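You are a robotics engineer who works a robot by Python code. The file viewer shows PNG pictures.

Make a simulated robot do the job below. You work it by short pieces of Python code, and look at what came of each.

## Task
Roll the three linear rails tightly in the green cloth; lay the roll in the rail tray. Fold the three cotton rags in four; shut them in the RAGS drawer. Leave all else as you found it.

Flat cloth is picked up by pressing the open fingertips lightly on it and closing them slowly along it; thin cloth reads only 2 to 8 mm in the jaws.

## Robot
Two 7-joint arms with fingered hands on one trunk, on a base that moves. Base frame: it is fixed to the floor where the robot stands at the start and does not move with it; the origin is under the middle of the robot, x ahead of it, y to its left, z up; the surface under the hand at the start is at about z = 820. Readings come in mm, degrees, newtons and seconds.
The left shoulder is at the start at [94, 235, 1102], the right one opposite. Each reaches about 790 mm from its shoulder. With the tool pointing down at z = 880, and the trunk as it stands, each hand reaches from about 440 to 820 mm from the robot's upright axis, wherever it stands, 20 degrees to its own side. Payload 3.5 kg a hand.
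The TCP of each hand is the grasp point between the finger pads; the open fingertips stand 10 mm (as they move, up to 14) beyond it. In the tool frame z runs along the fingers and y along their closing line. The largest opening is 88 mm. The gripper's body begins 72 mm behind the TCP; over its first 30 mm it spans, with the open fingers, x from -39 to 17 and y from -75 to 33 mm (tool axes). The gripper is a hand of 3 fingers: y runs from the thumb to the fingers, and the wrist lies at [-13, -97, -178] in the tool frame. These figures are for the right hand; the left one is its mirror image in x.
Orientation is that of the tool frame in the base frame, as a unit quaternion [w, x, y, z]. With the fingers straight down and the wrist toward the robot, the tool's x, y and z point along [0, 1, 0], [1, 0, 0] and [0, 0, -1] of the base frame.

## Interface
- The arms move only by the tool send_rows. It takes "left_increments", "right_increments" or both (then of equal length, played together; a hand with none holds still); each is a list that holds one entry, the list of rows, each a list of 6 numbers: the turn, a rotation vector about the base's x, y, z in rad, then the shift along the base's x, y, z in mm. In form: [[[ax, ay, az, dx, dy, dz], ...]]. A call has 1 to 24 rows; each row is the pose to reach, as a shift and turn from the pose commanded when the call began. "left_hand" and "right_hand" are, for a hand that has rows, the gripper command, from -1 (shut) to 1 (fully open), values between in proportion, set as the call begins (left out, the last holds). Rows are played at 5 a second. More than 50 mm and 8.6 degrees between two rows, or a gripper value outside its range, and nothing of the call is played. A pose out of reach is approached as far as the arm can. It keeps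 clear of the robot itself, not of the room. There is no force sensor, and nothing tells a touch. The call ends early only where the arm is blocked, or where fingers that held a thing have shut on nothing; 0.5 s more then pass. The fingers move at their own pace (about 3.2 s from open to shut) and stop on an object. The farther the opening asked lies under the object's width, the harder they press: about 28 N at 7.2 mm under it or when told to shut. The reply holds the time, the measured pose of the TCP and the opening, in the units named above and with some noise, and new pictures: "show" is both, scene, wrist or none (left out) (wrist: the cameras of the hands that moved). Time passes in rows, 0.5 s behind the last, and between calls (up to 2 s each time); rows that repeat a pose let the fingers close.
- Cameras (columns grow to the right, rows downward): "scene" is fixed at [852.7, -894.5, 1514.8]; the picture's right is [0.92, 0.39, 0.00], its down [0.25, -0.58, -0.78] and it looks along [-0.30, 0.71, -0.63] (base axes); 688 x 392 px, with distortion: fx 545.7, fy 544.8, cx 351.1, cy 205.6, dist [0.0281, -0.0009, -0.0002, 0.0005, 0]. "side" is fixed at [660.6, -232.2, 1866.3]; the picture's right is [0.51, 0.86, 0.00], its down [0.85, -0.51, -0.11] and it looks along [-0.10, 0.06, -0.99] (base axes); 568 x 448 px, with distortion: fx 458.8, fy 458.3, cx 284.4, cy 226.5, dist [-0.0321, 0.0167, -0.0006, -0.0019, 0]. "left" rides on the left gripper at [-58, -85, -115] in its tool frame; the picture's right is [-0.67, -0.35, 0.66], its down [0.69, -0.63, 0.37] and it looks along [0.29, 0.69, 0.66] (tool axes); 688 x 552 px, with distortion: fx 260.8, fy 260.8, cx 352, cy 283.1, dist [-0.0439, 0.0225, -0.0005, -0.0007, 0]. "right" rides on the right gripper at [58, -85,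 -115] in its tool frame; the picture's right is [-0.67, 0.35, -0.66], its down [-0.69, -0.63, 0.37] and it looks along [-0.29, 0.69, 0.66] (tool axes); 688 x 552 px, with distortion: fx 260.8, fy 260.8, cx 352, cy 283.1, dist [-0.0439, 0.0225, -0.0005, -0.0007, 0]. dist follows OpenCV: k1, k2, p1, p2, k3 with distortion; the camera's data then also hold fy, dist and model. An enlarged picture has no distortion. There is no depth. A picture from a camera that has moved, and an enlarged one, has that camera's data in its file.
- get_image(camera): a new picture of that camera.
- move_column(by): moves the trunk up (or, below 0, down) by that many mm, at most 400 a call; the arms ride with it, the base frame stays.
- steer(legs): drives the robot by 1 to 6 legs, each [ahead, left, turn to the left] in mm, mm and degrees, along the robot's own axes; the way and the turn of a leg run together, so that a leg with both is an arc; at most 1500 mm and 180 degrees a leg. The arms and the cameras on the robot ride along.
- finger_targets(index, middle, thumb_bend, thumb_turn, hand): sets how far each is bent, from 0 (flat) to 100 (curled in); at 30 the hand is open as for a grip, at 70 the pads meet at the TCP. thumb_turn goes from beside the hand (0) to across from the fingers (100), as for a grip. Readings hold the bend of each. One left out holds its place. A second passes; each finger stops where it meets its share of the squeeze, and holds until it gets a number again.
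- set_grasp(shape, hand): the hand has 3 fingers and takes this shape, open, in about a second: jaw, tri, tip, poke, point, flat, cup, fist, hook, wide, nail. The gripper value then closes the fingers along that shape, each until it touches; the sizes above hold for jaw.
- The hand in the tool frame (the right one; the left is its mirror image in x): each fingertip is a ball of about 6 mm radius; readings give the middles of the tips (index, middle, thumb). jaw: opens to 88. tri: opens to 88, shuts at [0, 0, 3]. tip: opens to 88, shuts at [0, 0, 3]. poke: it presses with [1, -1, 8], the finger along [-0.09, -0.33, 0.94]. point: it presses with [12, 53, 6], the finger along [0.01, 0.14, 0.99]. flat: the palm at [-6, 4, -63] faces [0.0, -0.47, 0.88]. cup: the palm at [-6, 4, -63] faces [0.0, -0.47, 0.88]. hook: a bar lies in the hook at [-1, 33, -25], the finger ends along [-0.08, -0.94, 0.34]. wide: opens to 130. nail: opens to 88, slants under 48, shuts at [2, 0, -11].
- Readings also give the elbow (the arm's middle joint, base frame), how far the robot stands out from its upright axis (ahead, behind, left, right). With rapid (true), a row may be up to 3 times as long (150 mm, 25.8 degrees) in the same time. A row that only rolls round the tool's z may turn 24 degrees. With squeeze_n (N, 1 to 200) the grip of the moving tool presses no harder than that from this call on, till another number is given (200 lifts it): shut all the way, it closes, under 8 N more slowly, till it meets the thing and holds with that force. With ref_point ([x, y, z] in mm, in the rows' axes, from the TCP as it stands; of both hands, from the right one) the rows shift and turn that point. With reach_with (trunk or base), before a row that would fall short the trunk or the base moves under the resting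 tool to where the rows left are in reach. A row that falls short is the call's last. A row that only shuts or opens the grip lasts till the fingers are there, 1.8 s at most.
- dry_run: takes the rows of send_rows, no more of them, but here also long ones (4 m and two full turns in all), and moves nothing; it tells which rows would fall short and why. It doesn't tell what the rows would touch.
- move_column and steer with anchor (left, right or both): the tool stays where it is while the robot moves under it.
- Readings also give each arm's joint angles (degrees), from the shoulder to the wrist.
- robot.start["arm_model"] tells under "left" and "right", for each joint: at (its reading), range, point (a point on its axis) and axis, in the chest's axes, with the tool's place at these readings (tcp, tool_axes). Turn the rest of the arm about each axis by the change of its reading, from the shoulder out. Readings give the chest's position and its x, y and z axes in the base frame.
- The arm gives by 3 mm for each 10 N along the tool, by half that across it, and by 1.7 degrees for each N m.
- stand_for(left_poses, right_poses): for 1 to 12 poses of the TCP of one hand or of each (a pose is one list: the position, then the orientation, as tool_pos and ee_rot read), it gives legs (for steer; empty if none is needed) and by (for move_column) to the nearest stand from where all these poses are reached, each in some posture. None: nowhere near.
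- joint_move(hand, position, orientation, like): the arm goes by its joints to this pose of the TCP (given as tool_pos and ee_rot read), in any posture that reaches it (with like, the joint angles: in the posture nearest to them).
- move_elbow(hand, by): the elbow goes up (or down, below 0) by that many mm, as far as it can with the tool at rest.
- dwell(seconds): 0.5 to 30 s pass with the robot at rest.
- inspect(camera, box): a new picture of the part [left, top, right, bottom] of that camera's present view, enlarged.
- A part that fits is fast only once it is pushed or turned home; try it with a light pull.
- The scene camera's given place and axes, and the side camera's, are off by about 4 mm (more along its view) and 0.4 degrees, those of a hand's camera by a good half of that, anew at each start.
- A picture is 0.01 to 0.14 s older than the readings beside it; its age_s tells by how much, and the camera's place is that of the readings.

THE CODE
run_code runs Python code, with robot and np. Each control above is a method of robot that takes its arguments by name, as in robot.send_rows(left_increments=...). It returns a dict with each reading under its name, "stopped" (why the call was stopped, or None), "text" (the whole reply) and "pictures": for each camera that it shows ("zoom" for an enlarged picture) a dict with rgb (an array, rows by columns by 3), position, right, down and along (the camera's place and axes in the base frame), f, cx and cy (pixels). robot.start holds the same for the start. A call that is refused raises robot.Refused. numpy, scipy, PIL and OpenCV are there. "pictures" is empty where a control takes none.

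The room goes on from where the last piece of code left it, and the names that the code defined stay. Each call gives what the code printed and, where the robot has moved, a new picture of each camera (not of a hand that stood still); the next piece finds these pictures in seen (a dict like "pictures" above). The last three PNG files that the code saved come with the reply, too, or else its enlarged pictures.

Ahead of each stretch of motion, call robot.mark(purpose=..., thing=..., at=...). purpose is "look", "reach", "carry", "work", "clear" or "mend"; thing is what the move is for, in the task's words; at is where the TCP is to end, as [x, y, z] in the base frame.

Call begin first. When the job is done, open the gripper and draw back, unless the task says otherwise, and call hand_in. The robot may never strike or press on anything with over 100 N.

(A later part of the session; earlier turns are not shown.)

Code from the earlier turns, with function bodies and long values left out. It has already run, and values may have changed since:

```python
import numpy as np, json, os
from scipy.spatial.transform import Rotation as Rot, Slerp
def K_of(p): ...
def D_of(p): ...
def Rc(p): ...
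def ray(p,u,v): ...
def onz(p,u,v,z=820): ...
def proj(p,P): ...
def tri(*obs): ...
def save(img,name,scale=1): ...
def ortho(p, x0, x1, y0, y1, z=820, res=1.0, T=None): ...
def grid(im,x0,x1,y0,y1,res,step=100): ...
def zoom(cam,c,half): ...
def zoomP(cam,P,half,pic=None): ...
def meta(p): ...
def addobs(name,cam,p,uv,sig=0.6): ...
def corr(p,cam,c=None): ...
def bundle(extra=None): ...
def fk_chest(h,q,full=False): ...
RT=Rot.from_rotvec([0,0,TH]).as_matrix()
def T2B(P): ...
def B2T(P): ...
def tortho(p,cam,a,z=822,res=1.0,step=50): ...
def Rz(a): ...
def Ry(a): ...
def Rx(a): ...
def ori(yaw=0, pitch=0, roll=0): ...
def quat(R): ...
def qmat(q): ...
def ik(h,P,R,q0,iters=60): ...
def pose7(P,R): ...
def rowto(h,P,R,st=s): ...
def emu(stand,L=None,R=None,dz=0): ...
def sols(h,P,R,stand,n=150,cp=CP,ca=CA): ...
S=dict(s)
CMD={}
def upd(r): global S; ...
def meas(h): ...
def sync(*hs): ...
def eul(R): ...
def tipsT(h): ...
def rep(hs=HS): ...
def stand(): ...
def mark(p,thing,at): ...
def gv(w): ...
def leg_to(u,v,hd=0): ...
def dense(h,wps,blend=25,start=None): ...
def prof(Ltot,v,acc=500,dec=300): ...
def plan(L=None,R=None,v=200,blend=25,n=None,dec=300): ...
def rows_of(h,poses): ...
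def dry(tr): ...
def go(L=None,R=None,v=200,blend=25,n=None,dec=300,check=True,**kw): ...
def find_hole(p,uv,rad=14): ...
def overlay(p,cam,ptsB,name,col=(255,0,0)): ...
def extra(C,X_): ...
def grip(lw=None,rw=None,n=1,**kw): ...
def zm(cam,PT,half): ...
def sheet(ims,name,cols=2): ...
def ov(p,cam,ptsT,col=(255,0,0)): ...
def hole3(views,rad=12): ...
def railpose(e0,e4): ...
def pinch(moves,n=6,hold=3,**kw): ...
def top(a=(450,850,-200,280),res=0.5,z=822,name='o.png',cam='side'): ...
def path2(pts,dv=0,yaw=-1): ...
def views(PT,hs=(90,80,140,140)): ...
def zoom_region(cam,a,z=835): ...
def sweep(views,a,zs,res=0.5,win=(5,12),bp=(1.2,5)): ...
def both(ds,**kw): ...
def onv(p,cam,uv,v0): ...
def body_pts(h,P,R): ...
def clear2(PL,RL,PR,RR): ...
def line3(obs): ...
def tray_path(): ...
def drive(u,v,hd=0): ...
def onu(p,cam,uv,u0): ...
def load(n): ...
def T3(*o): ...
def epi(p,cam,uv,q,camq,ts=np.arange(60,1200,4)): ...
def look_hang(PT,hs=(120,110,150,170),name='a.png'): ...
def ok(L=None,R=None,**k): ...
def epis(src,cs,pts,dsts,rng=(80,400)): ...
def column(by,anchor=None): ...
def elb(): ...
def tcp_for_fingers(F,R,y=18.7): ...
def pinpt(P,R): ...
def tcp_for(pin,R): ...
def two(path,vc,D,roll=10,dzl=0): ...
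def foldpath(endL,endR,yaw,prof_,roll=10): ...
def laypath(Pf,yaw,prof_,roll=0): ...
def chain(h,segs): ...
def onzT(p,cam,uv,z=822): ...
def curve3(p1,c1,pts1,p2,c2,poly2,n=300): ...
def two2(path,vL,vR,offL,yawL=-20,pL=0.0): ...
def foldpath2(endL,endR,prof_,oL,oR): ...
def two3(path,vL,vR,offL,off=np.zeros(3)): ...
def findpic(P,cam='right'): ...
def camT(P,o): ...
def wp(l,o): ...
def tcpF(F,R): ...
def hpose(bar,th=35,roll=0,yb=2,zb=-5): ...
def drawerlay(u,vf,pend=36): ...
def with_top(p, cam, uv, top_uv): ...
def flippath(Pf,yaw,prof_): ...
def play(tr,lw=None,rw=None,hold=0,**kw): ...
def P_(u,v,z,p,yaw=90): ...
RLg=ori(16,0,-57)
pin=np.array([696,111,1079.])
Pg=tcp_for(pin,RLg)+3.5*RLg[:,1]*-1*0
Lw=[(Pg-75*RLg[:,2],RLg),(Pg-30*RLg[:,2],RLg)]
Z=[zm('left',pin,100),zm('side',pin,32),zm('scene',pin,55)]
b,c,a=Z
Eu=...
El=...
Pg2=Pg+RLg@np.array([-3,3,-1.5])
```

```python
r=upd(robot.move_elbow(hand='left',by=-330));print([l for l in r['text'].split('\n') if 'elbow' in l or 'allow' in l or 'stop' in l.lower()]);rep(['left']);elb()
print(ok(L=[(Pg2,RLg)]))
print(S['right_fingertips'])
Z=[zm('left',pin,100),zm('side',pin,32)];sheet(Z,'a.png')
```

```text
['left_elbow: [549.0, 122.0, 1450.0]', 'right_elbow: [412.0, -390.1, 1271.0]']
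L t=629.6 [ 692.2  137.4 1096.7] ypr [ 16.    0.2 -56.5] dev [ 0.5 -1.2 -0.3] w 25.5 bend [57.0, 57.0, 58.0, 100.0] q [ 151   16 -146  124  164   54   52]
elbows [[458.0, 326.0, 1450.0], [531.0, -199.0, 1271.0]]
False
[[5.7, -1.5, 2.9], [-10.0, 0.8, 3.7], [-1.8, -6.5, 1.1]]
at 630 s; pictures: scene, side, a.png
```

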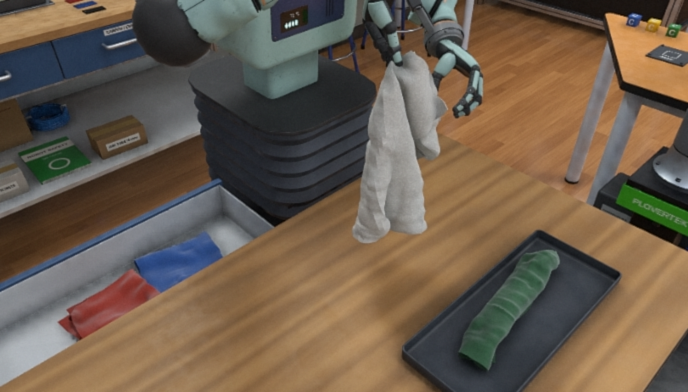

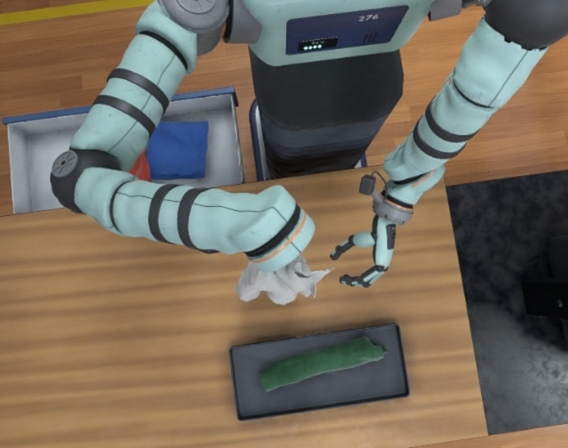

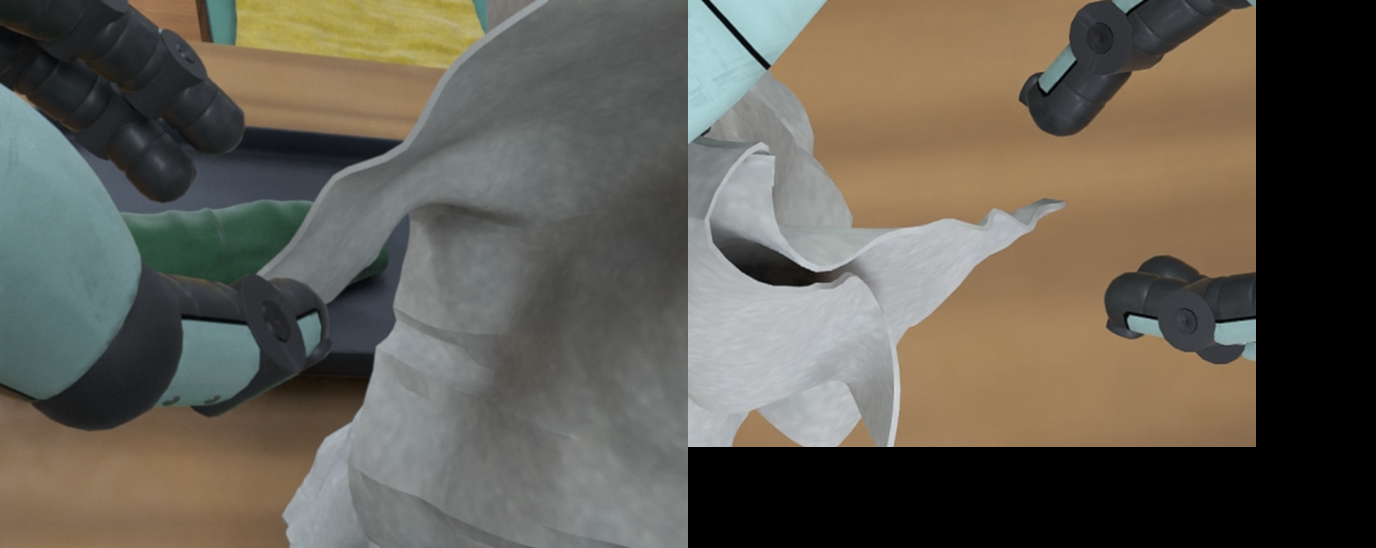

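```python
AM=robot.start['arm_model']
print({k:(v if k!='joints' else None) for k,v in AM['left'].items()} if isinstance(AM['left'],dict) else type(AM['left']))
print(AM['left'])
print(S['chest position'],S['chest axes'])
```

```text
{'at': [86.08, 62.06, -56.81, 132.65, 99.17, -116.77, 124.9], 'range': [[-66.0, 170.0], [-23.0, 147.0], [-147.0, 147.0], [2.0, 144.0], [-164.0, 164.0], [-164.0, 164.0], [-172.0, 172.0]], 'point': [[36.1, 173.6, 0.5], [55.9, 235.5, 18.3], [119.7, 297.7, 33.1], [286.7, 422.1, 76.7], [312.2, 331.9, 97.0], [308.6, 138.9, 119.8], [350.2, 138.7, 83.8]], 'axis': [[0.0009, -0.9555, -0.295], [0.065, -0.2943, 0.9535], [-0.7065, -0.6884, -0.1643], [0.3314, -0.1167, -0.9363], [0.0188, 0.993, -0.1171], [-0.8427, 0.4947, -0.2125], [-0.7565, 0.0033, 0.654]], 'slides': [False, False, False, False, False, False, False], 'tcp': [440.7, 125.4, -33.6], 'tool_axes': [[0.0003, 1.0, -0.0047], [0.9776, 0.0007, 0.2105], [0.2105, -0.0047, -0.9776]]}
{'at': [86.08, 62.06, -56.81, 132.65, 99.17, -116.77, 124.9], 'range': [[-66.0, 170.0], [-23.0, 147.0], [-147.0, 147.0], [2.0, 144.0], [-164.0, 164.0], [-164.0, 164.0], [-172.0, 172.0]], 'point': [[36.1, 173.6, 0.5], [55.9, 235.5, 18.3], [119.7, 297.7, 33.1], [286.7, 422.1, 76.7], [312.2, 331.9, 97.0], [308.6, 138.9, 119.8], [350.2, 138.7, 83.8]], 'axis': [[0.0009, -0.9555, -0.295], [0.065, -0.2943, 0.9535], [-0.7065, -0.6884, -0.1643], [0.3314, -0.1167, -0.9363], [0.0188, 0.993, -0.1171], [-0.8427, 0.4947, -0.2125], [-0.7565, 0.0033, 0.654]], 'slides': [False, False, False, False, False, False, False], 'tcp': [440.7, 125.4, -33.6], 'tool_axes': [[0.0003, 1.0, -0.0047], [0.9776, 0.0007, 0.2105], [0.2105, -0.0047, -0.9776]]}
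[277.5, 90.2, 1200.1] [[0.9172, -0.3884, -0.0887], [0.3901, 0.9208, 0.0009], [0.0813, -0.0355, 0.9961]]
at 630 s; pictures: none, as the robot has not moved
```

```python
from scipy.optimize import least_squares
def fk(h,q):
    M=AM[h];Rm=np.eye(3);t=np.zeros(3);pts=[]
    for qi,q0,p,ax in zip(q,M['at'],M['point'],M['axis']):
        p=np.array(p);pts.append(Rm@p+t);Ri=Rot.from_rotvec(np.radians(qi-q0)*np.array(ax)/np.linalg.norm(ax)).as_matrix()
        t=t+Rm@(p-Ri@p);Rm=Rm@Ri
    C=np.array(S['chest axes']).T;c0=np.array(S['chest position'])
    P=B2T(c0+C@(Rm@np.array(M['tcp'])+t));R=RT.T@C@Rm@np.array(M['tool_axes']).T
    return P,R,B2T(np.array([c0+C@p for p in pts]))
q0=np.array(S['left_joint angles']);P,R,_=fk('left',q0);print(P.round(1),eul(R).round(1),meas('left')[0].round(1))
def ik(h,P,R,like,w=0.02):
    lo,hi=np.array(AM[h]['range']).T
    def f(q):
        p,r,_=fk(h,q);return np.r_[p-P,200*Rot.from_matrix(r@R.T).as_rotvec(),w*(q-like)]
    s=least_squares(f,np.clip(like,lo+1,hi-1),bounds=(lo,hi));return s.x,np.linalg.norm(s.fun[:6])
for tgt in ((Pg-30*RLg[:,2],RLg),(Pg-110*RLg[:,2],RLg)):
  for like in ([151,16,-146,124,-16,-54,-128],[60,45,-40,105,110,-55,55],[90,50,-80,120,130,-45,70]):
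    q1,e=ik('left',*tgt,np.array(like,float));path=np.array([fk('left',q0+(q1-q0)*s)[0] for s in np.linspace(0,1,21)])
    print(q1.round(),round(e,1),'elbow',fk('left',q1)[2][3].round(),'path min',path.min(0).round(),'max',path.max(0).round())
```

```text
[ 688.6  137.9 1099.1] [ 16.    0.1 -56.6] [ 692.2  137.4 1096.7]
[ 146.   22. -142.  123.   15.  -54. -110.] 0.0 elbow [ 478.  359. 1442.] path min [585. 128. 990.] max [ 701.  247. 1099.]
[ 45.  15. -33. 123.  44. -99. 129.] 0.0 elbow [485. 462. 990.] path min [289. -10. 992.] max [ 692.  139. 1117.]
[ 64.  37. -54. 124.  47. -87. 153.] 0.0 elbow [ 537.  537. 1101.] path min [ 382.   44. 1011.] max [ 692.  139. 1099.]
[ 152.   38. -147.  134.    8.  -50. -115.] 0.0 elbow [ 448.  439. 1476.] path min [ 585.  132. 1015.] max [ 689.  273. 1141.]
[  51.   34.  -29.  133.   61. -102.  140.] 0.0 elbow [ 503.  547. 1046.] path min [ 315.   46. 1011.] max [ 689.  203. 1141.]
[ 68.  54. -51. 134.  57. -83. 156.] 0.0 elbow [ 517.  605. 1160.] path min [ 396.   58. 1032.] max [ 689.  203. 1141.]
at 630 s; pictures: none, as the robot has not moved
```

```python
def cloth_clear(P,R):
    d=1e9
    for p,r in body_pts('left',P,R)+[(P+R@np.array([0,20,3.]),7),(P+R@np.array([0,-20,3.]),7)]:
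        d=min(d,np.hypot(p[0]-685,p[1]-55)-75-r if p[2]<1230 else 1e9,p[0]-r-440,p[2]-r-900)
    return d
res=[]
for v_ in (190,230,270,320):
 for z_ in (1080,1130):
  for yaw in (-25,-10,5):
   for roll in (-60,-75):
    Pt=np.array([695,v_,z_],float);Rt=ori(yaw,0,roll)
    for like in ([100,60,-100,115,90,-25,100],[80,55,-70,115,80,-50,110],[120,50,-120,120,100,-20,90]):
        q1,e=ik('left',Pt,Rt,np.array(like,float),w=0.05)
        if e>1.5 or q1[5]>-8: continue
        F=[fk('left',q0+(q1-q0)*s)[:2] for s in np.linspace(0,1,11)]
        L=sum(np.linalg.norm(a[0]-b[0]) for a,b in zip(F,F[1:]))+np.linalg.norm(Pt-Pg)
        cl=min(cloth_clear(*f) for f in F[1:])
        res.append((round(L),round(cl),v_,z_,yaw,roll,q1.round().tolist(),np.min([f[0] for f in F],0).round().tolist()))
res.sort()
for x in [x for x in res if x[1]>5][:10]: print(x)
print(len(res),res[:3])
```

```text
88 [(447, -38, 190, 1130, -25, -60, [83.0, 61.0, -73.0, 106.0, 129.0, -26.0, 45.0], [591.0, 44.0, 1067.0]), (474, -33, 190, 1130, -10, -60, [89.0, 65.0, -81.0, 117.0, 62.0, -20.0, 117.0], [549.0, 55.0, 1077.0]), (476, -30, 230, 1130, -10, -60, [91.0, 72.0, -86.0, 118.0, 74.0, -13.0, 101.0], [579.0, 70.0, 1084.0])]
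at 630 s; pictures: none, as the robot has not moved
```

```python
mark('mend','grey cotton rag',[700,290,1090])
go(L=[(Pg-70*RLg[:,2],RLg),([700,290,1090],ori(-15,0,-66))],v=190,blend=30);elb()
q0=np.array(S['left_joint angles']);res=[]
for v_ in (230,260,290):
 for z_ in (1090,1120):
  for yaw in (-15,-5,5,15):
   for roll in (-57,-66):
    Pt=np.array([690,v_,z_],float);Rt=ori(yaw,0,roll)
    for like in ([90,65,-80,115,70,-25,105],[70,55,-55,115,80,-55,115],[60,50,-40,120,80,-75,120]):
        q1,e=ik('left',Pt,Rt,np.array(like,float),w=0.05)
        if e>1.5 or q1[5]>-15: continue
        F=[fk('left',q0+(q1-q0)*s)[:2] for s in np.linspace(0,1,11)]
        L=sum(np.linalg.norm(a[0]-b[0]) for a,b in zip(F,F[1:]))+np.linalg.norm(Pt-Pg)
        cl=min(cloth_clear(*f) for f in F[1:])
        res.append((round(L),round(cl),v_,z_,yaw,roll,q1.round().tolist(),np.min([f[0] for f in F],0).round().tolist()))
res.sort()
for x in [x for x in res if x[1]>-5][:10]: print(x)
print(res[:3])
```

```text
dry(9 rows): every row is in reach
left joints allow a turn about the tool's z of: [360.0, -30.0]
L t=632.5 [ 701.2  288.8 1089.8] ypr [-14.8   0.2 -65.6] dev [ 1.2 -1.2 -0.2] w 25.5 bend [57.0, 57.0, 58.0, 100.0] q [ 110   72 -124  111   54   26  103]
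elbows [[474.0, 632.0, 1322.0], [531.0, -199.0, 1271.0]]
(184, 87, 230, 1090, -15, -57, [82.0, 69.0, -80.0, 116.0, 90.0, -16.0, 77.0], [690.0, 230.0, 1088.0])
(196, 85, 230, 1090, -5, -57, [75.0, 68.0, -71.0, 122.0, 56.0, -29.0, 119.0], [684.0, 227.0, 1076.0])
(197, 111, 260, 1090, -5, -57, [76.0, 74.0, -74.0, 123.0, 59.0, -22.0, 113.0], [687.0, 253.0, 1082.0])
(202, 87, 230, 1120, -15, -57, [82.0, 70.0, -74.0, 116.0, 96.0, -22.0, 76.0], [690.0, 230.0, 1093.0])
(204, 88, 230, 1120, -5, -57, [81.0, 70.0, -73.0, 123.0, 61.0, -29.0, 119.0], [688.0, 228.0, 1090.0])
(206, 114, 260, 1120, -5, -57, [83.0, 76.0, -77.0, 123.0, 66.0, -22.0, 111.0], [690.0, 255.0, 1093.0])
(207, 116, 260, 1090, -15, -57, [71.0, 72.0, -67.0, 116.0, 103.0, -23.0, 64.0], [690.0, 255.0, 1086.0])
(207, 121, 290, 1090, -5, -57, [79.0, 80.0, -80.0, 123.0, 65.0, -15.0, 104.0], [690.0, 276.0, 1087.0])
(210, 86, 230, 1120, -15, -66, [68.0, 67.0, -62.0, 115.0, 103.0, -20.0, 68.0], [690.0, 228.0, 1093.0])
(211, 104, 260, 1090, -5, -66, [64.0, 73.0, -65.0, 121.0, 56.0, -16.0, 112.0], [683.0, 247.0, 1080.0])
[(184, 87, 230, 1090, -15, -57, [82.0, 69.0, -80.0, 116.0, 90.0, -16.0, 77.0], [690.0, 230.0, 1088.0]), (196, 85, 230, 1090, -5, -57, [75.0, 68.0, -71.0, 122.0, 56.0, -29.0, 119.0], [684.0, 227.0, 1076.0]), (197, 111, 260, 1090, -5, -57, [76.0, 74.0, -74.0, 123.0, 59.0, -22.0, 113.0], [687.0, 253.0, 1082.0])]
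at 633 s; pictures: scene, left, side
```

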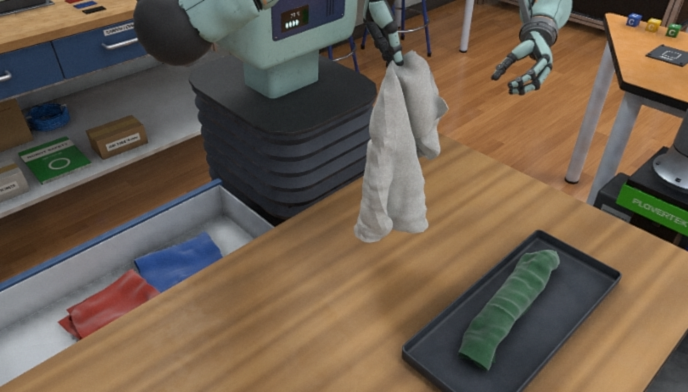

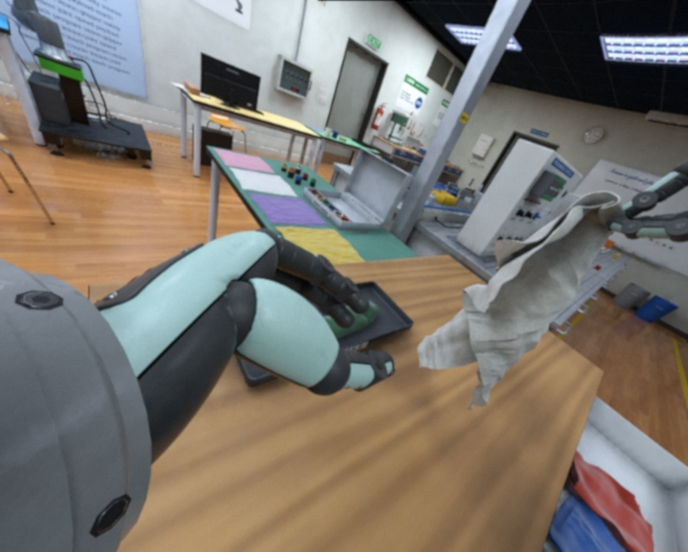

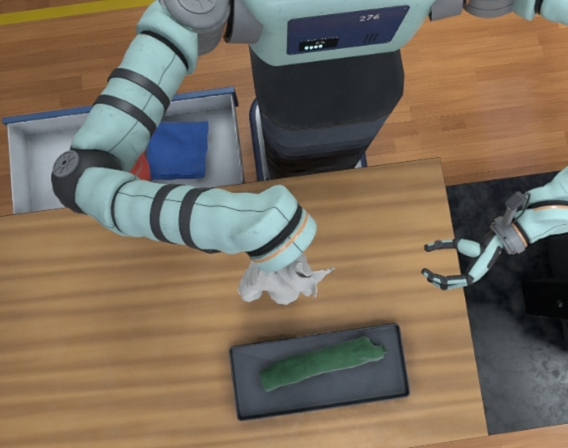

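```python
Pt=np.array([690,222,1098.]);Rt=ori(0,0,-57)
q1,e=ik('left',Pt,Rt,np.array([68,60,-58,122,62,-45,125.]),w=0.05);print(q1.round(),e,fk('left',q1)[2][3].round())
qq=Rot.from_matrix(RT@Rt).as_quat()
mark('mend','grey cotton rag',Pg2)
r=upd(robot.joint_move(hand='left',position=T2B(Pt).round(1).tolist(),orientation=[float(qq[3]),*map(float,qq[:3])],like=q1.round(1).tolist()))
print(r.get('stopped'));CMD['left']=(Pt,Rt);rep(['left']);elb()
print(ok(L=[(Pg2-60*RLg[:,2],RLg),(Pg2,RLg)]),S['right_fingertips'])
```

```text
[ 65.  63. -57. 125.  57. -45. 124.] 0.011797699276843857 [ 486.  644. 1169.]
None
L t=635.3 [ 690.   222.5 1098.4] ypr [  0.1   0.2 -57. ] dev [-0.   0.5  0.4] w 25.5 bend [57.0, 57.0, 58.0, 100.0] q [ 63  62 -55 126  58 -47 124]
elbows [[484.0, 645.0, 1164.0], [531.0, -199.0, 1271.0]]
True [[5.7, -1.5, 2.9], [-10.0, 0.8, 3.7], [-1.8, -6.5, 1.1]]
at 635 s; pictures: scene, left, side
```

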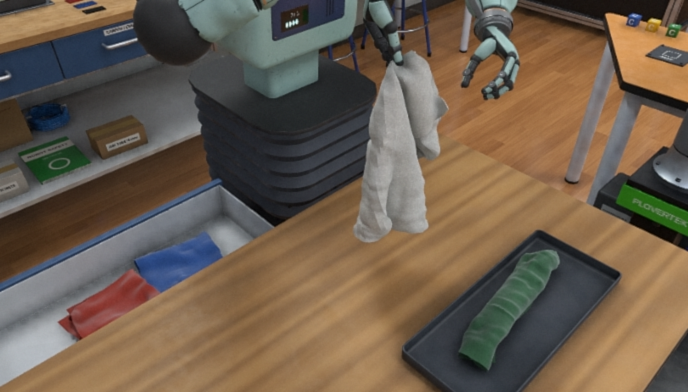

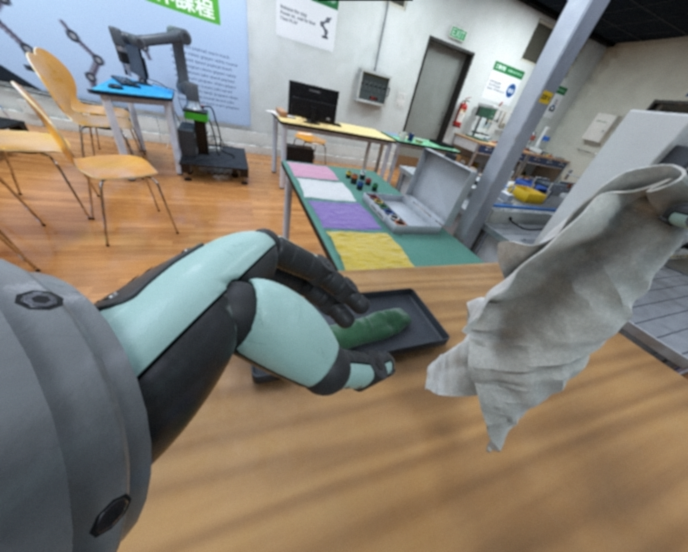

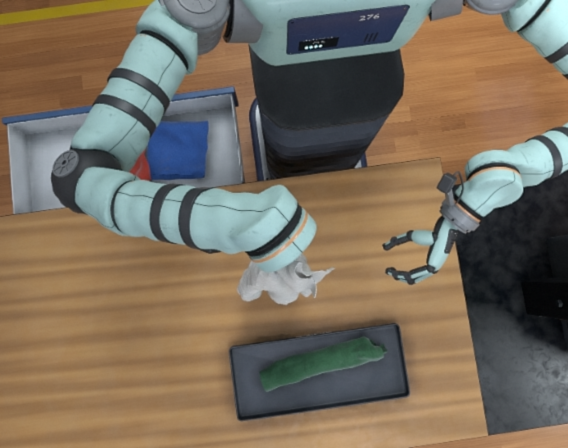

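```python
go(L=[(Pg2-55*RLg[:,2],RLg),(Pg2,RLg)],v=120,blend=20,dec=150,lw=30);elb()
Z=[zm('left',pin,100),zm('side',pin,32),zm('scene',pin,55)];sheet(Z,'a.png')
print(tipsT('left').round(1))
```

```text
dry(9 rows): every row is in reach
left joints allow a turn about the tool's z of: [340.0, -40.0]
L t=637.6 [ 701.4  114.2 1084.3] ypr [ 16.    0.3 -57. ] dev [-0.3 -0.6  0.3] w 26.9 bend [56.0, 56.0, 58.0, 100.0] q [ 65  32 -56 120  44 -86 153]
elbows [[543.0, 513.0, 1093.0], [531.0, -199.0, 1271.0]]
[[ 723.   113.9 1086.7]
 [ 721.2  120.9 1073.8]
 [ 681.6  106.3 1082.5]]
at 638 s; pictures: scene, left, side, a.png
```

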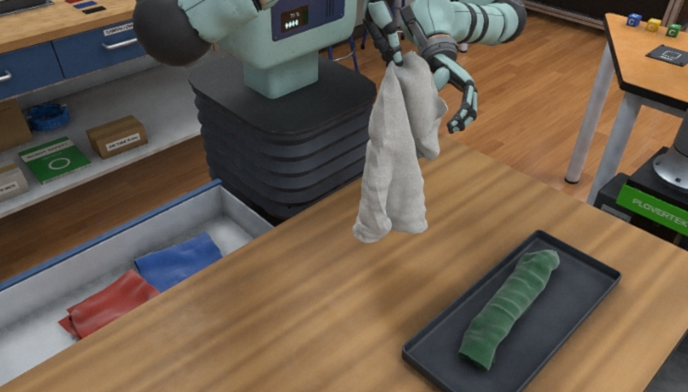

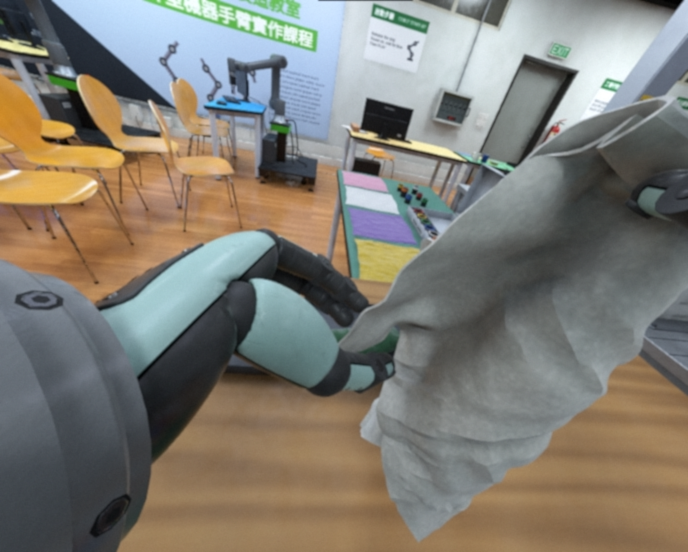

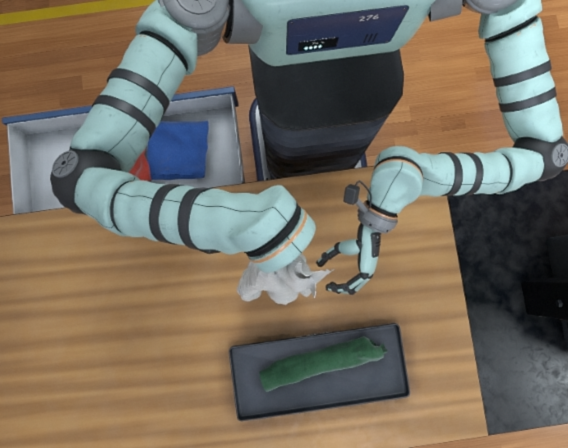

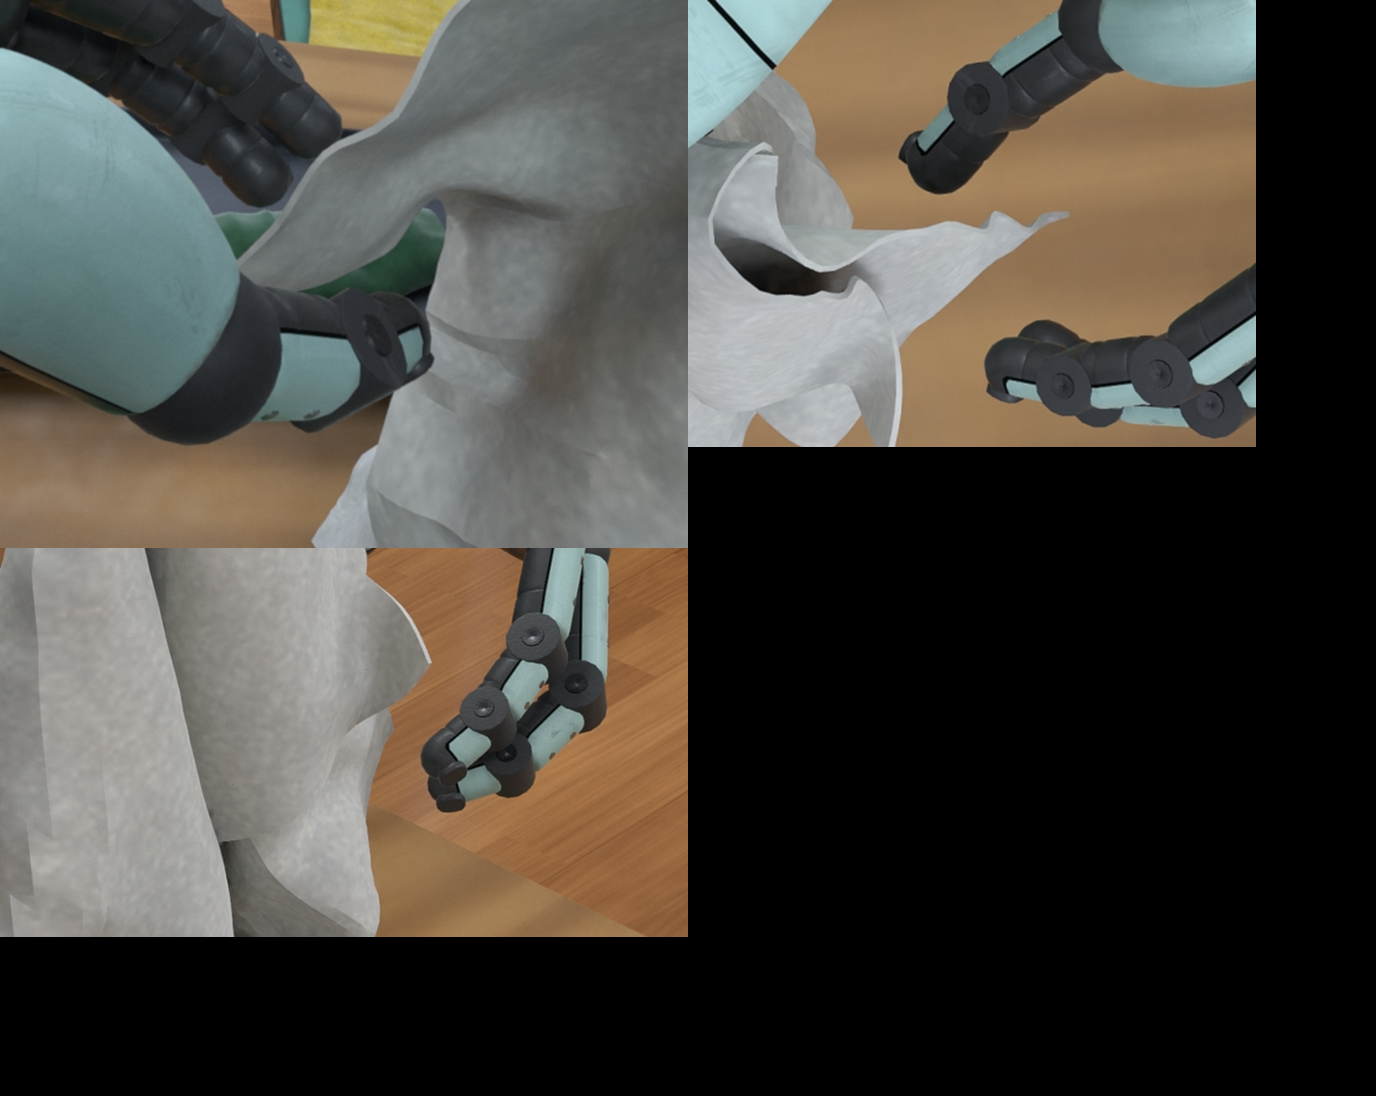

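```python
b,c,a=Z;P,R=meas('left')
poly=[(380,215),(345,237),(300,265),(260,305),(225,330),(210,345)]
El=curve3(b,'left',[(305,290),(345,277),(380,255),(405,222),(432,200)],c,'side',poly)
Eu=curve3(b,'left',[(243,260),(280,220),(322,157),(390,122)],c,'side',[(380,213),(355,212),(345,227),(312,212),(298,228),(262,222),(215,230),(170,253)])
print(((El-P)@R).round(1));print(((Eu-P)@R).round(1))
pts=[P+R@np.array(x,float) for x in ([-5,-3,3],[9.5,-3,3],[1,-3,3])]
sheet([ov(b,'left',pts),ov(c,'side',pts)],'a.png')
```

```text
(305, 290) [294. 271.] [ 705.1  112.8 1061.3] 0.0
   (345, 277) [249. 313.] [ 712.2  103.  1056.8] 0.0
   (380, 255) [217. 338.] [ 716.2   95.7 1059.3] 0.0
   (405, 222) [210. 345.] [ 717.1   93.3 1068.8] 0.2
   (432, 200) [210. 345.] [ 716.3   91.7 1077.2] 1.4
   (243, 260) [374. 213.] [ 695.9  128.4 1080.3] 0.0
   (280, 220) [360. 212.] [ 695.5  124.5 1091. ] 0.0
   (322, 157) [348. 223.] [ 697.2  120.6 1103.6] 0.0
   (390, 122) [314. 213.] [ 694.5  113.6 1114.2] 0.0
[[18.   3.3 14.5]
 [15.5  7.5 26.6]
 [ 9.   9.3 31.9]
 [-0.4  9.5 29. ]
 [-8.1  8.2 25.4]]
[[ 11.6  -1.3 -10.5]
 [  0.6  -2.9 -13.3]
 [-12.2  -2.3 -16.5]
 [-24.4  -6.9 -17.3]]
at 638 s; pictures: a.png
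```

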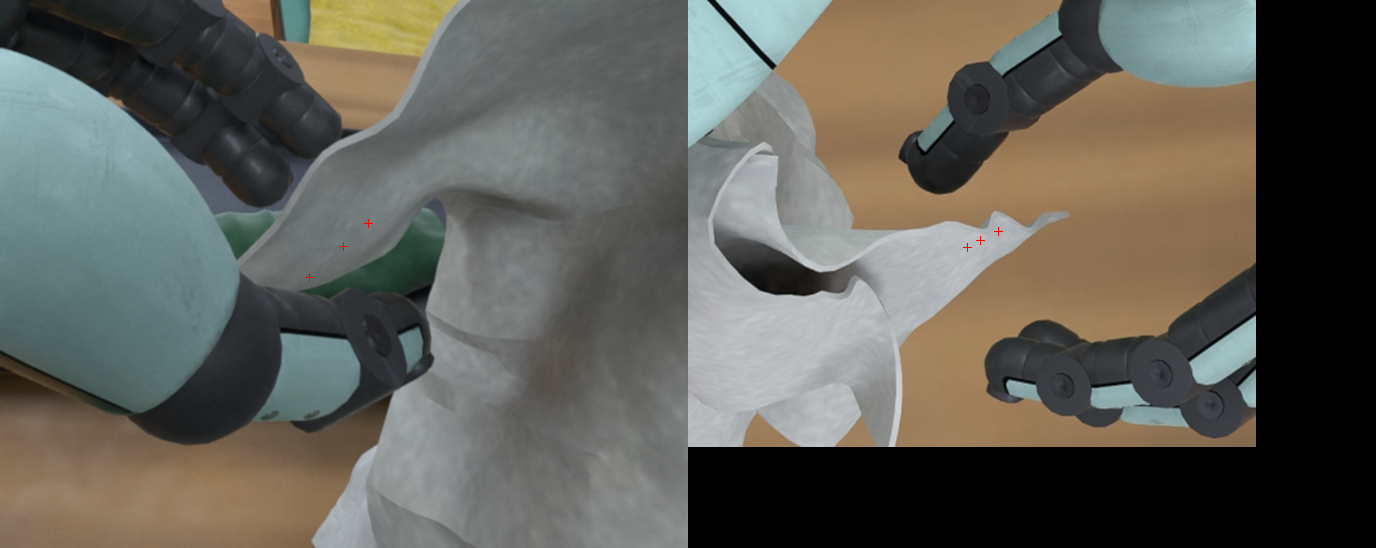

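```python
pinch({'left':RLg@np.array([-1,1,0.5])},n=2,hold=5)
print(S['left_fingertips'],S['right_fingertips'])
Z=[zm('left',pin,100),zm('side',pin,32),zm('scene',pin,55)];sheet(Z,'a.png')
```

```text
left joints allow a turn about the tool's z of: [340.0, -40.0]
L t=640.5 [ 703.1  113.9 1085.1] ypr [ 16.1   0.2 -57. ] dev [ 0.2 -0.3  0.6] w 0.0 bend [72.0, 72.0, 70.0, 100.0] q [ 65  32 -56 119  44 -86 153]
[[-5.5, -2.5, 2.5], [10.1, -0.3, 2.6], [3.4, -4.5, 3.5]] [[5.7, -1.5, 2.9], [-10.0, 0.8, 3.7], [-1.8, -6.5, 1.1]]
at 641 s; pictures: scene, left, side, a.png
```

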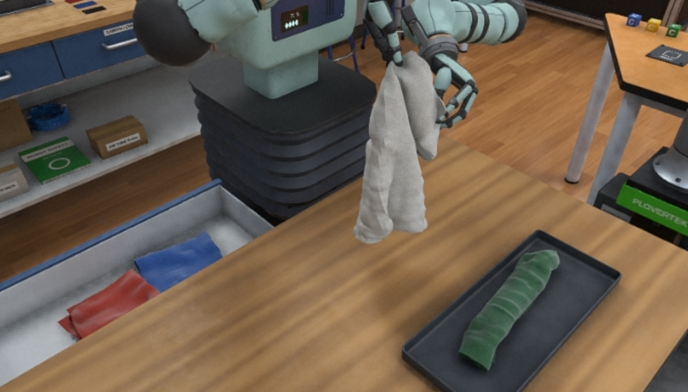

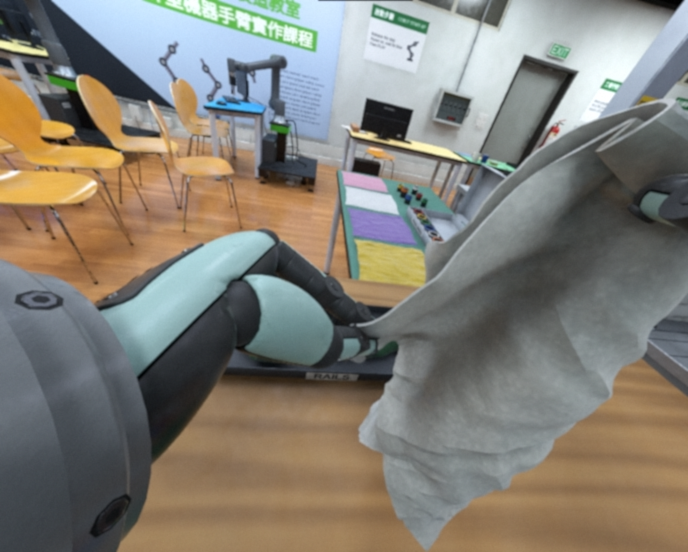

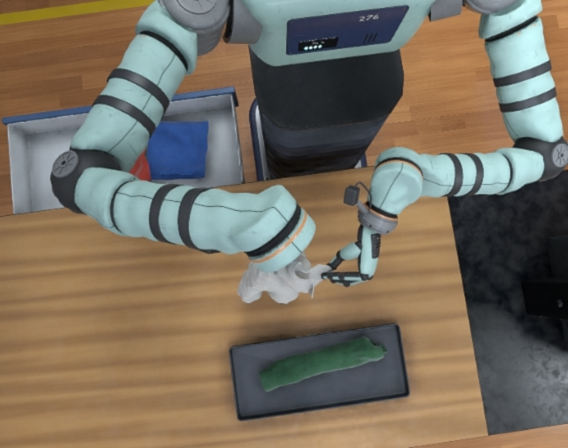

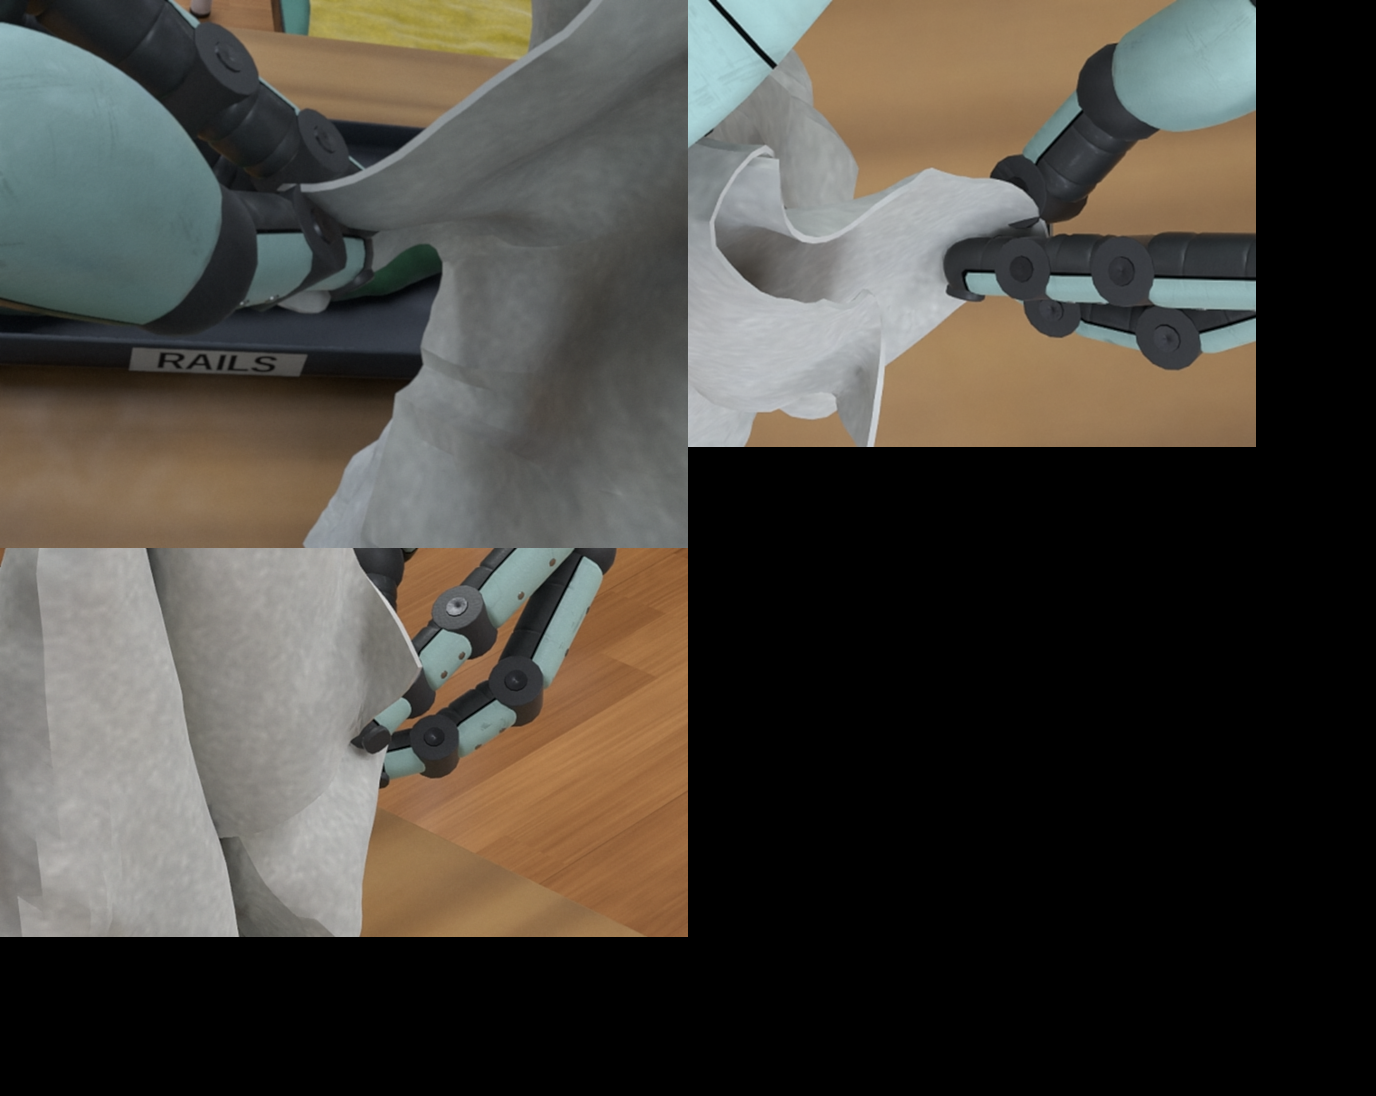

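```python
rep()
```

```text
L t=640.5 [ 703.1  113.9 1085.1] ypr [ 16.1   0.2 -57. ] dev [ 0.2 -0.3  0.6] w 0.0 bend [72.0, 72.0, 70.0, 100.0] q [ 65  32 -56 119  44 -86 153]
R t=640.5 [ 664.6   47.4 1189.5] ypr [155.   32.5 -10. ] dev [-0.4 -2.6 -0.5] w 0.0 bend [72.0, 71.0, 69.0, 100.0] q [  92   56  -48  103  158 -134  -39]
at 641 s; pictures: none, as the robot has not moved
```

```python
a,c,b,d=look_hang(np.array([690,80,1080.]),hs=(130,120,250,250))
```

```text
at 641 s; pictures: a.png
```

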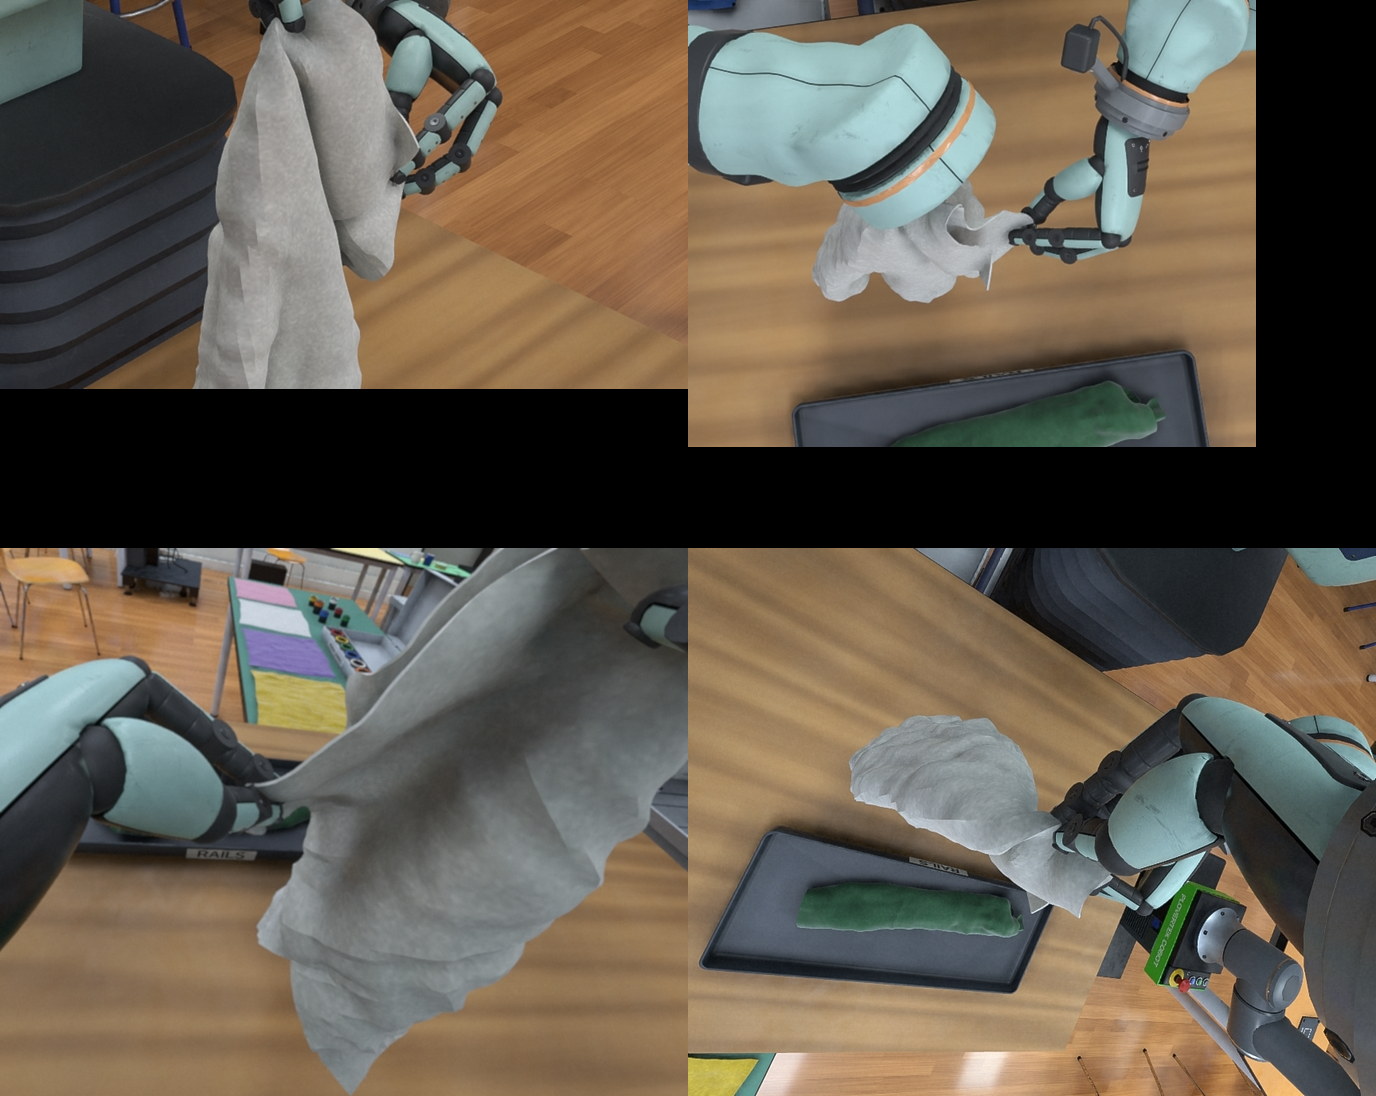

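```python
Lw=[wp([712,150,1150],(10,-6,-40)),wp([705,180,1240],(2,-14,-18)),wp([690,178,1300],(-5,-20,-3))]
Rw=[(np.array([668,55,1215.]),ori(155,33,-10)),(np.array([668,70,1245.]),ori(150,30,-10))]
tr=plan(Lw,Rw,v=130)
print(dry(tr))
for k in range(len(tr['left'])):
    print(np.round(tr['left'][k][0]),np.round(tr['right'][k][0]),round(np.linalg.norm(tr['left'][k][0]-tr['right'][k][0])))
print(robot.start['arm_model']['right'])
```

```text
dry(14 rows): right hand would fall short: row 13 (row 13: joint 5 at its end (1 is at the shoulder); short by 3.0 mm and 1.0 degrees; another posture of the arm reaches the last pose; with reach_with the robot looks for a place from which the rows are in reach)
False
[ 704.  118. 1092.] [ 665.   50. 1191.] 126
[ 707.  128. 1109.] [ 665.   51. 1193.] 122
[ 710.  137. 1126.] [ 666.   52. 1198.] 120
[ 713.  147. 1143.] [ 667.   53. 1203.] 121
[ 714.  154. 1160.] [ 667.   54. 1210.] 121
[ 713.  160. 1178.] [ 668.   57. 1217.] 120
[ 711.  166. 1196.] [ 668.   59. 1223.] 119
[ 710.  172. 1214.] [ 668.   62. 1229.] 118
[ 708.  177. 1232.] [ 668.   64. 1234.] 120
[ 706.  180. 1250.] [ 668.   66. 1238.] 120
[ 701.  180. 1268.] [ 668.   68. 1241.] 120
[ 697.  179. 1286.] [ 668.   69. 1243.] 121
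[ 694.  178. 1299.] [ 668.   70. 1244.] 124
[ 692.  178. 1304.] [ 668.   70. 1245.] 125
{'at': [76.16, 92.24, -41.37, 125.56, -129.39, 93.67, -151.46], 'range': [[-66.0, 170.0], [-23.0, 147.0], [-147.0, 147.0], [2.0, 144.0], [-164.0, 164.0], [-164.0, 164.0], [-172.0, 172.0]], 'point': [[36.0, -172.4, 0.7], [55.3, -235.3, 15.3], [77.9, -320.3, 35.9], [153.5, -509.1, 98.4], [218.9, -450.7, 137.5], [316.8, -291.6, 191.2], [358.4, -291.6, 155.2]], 'axis': [[-0.0011, -0.9552, 0.296], [-0.236, -0.2874, -0.9283], [0.2496, -0.9411, 0.228], [-0.5488, 0.0565, 0.8341], [0.5039, 0.8185, 0.2761], [0.1071, 0.761, -0.6399], [0.7571, 0.0013, -0.6534]], 'slides': [False, False, False, False, False, False, False], 'tcp': [449.1, -278.7, 37.8], 'tool_axes': [[-0.0016, 1.0, 0.0002], [0.9774, 0.0015, 0.2114], [0.2114, 0.0006, -0.9774]]}
at 641 s; pictures: scene, side
```

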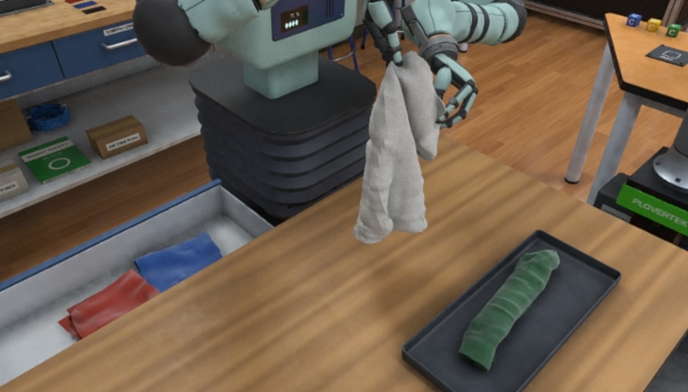

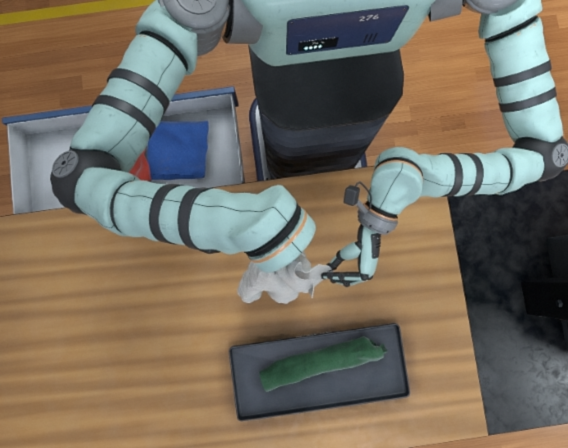

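```python
Lw=[wp([712,150,1150],(10,-6,-40)),wp([705,178,1235],(2,-14,-18)),wp([690,176,1295],(-5,-20,-3))]
Rw=[(np.array([668,55,1210.]),ori(142,31,-6)),(np.array([668,68,1235.]),ori(122,27,0))]
tr=plan(Lw,Rw,v=130)
print(dry(tr))
print([round(np.linalg.norm(tr['left'][k][0]-tr['right'][k][0])) for k in range(len(tr['left']))])
q=np.array(S['right_joint angles']);
for k in range(len(tr['right'])):
    q,e=ik('right',*tr['right'][k],q)
print(np.round(q),e, np.round(fk('right',q)[2]))
# onward path to air pinch prep
for P,o in [((660,0,1240),(90,20,15)),((670,-40,1150),(50,10,45)),((690,20,1040),(15,0,76))]:
    q,e=ik('right',np.array(P,float),ori(*o),q);print(P,np.round(q),round(e,1),np.round(fk('right',q)[2][3]))
```

```text
dry(14 rows): right hand would fall short: row 11, 12, 13, 14 (row 11: joint 5 at its end (1 is at the shoulder); short by 4.0 mm and 2.0 degrees; another posture of the arm reaches the last pose; with reach_with the robot looks for a place from which the rows are in reach)
False
[127, 123, 121, 121, 120, 118, 118, 119, 121, 122, 122, 124, 127, 128]
[ 110.   53.  -67.   87.  164. -126.  -13.] 5.157776547474346 [[ 256.   19. 1198.]
 [ 277.  -40. 1222.]
 [ 349.  -83. 1256.]
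 [ 528. -158. 1342.]
 [ 591.  -96. 1379.]
 [ 678.   69. 1436.]
 [ 674.   78. 1381.]]
(660, 0, 1240) [  99.   63.  -57.   88.  164. -125.   18.] 31.0 [ 508. -217. 1306.]
(670, -40, 1150) [  64.   68.  -35.   83.  164. -110.   39.] 0.0 [ 468. -277. 1191.]
(690, 20, 1040) [ 25.  57. -19. 101. 139. -51.  29.] 0.0 [ 377. -284. 1047.]
at 641 s; pictures: scene, side
```

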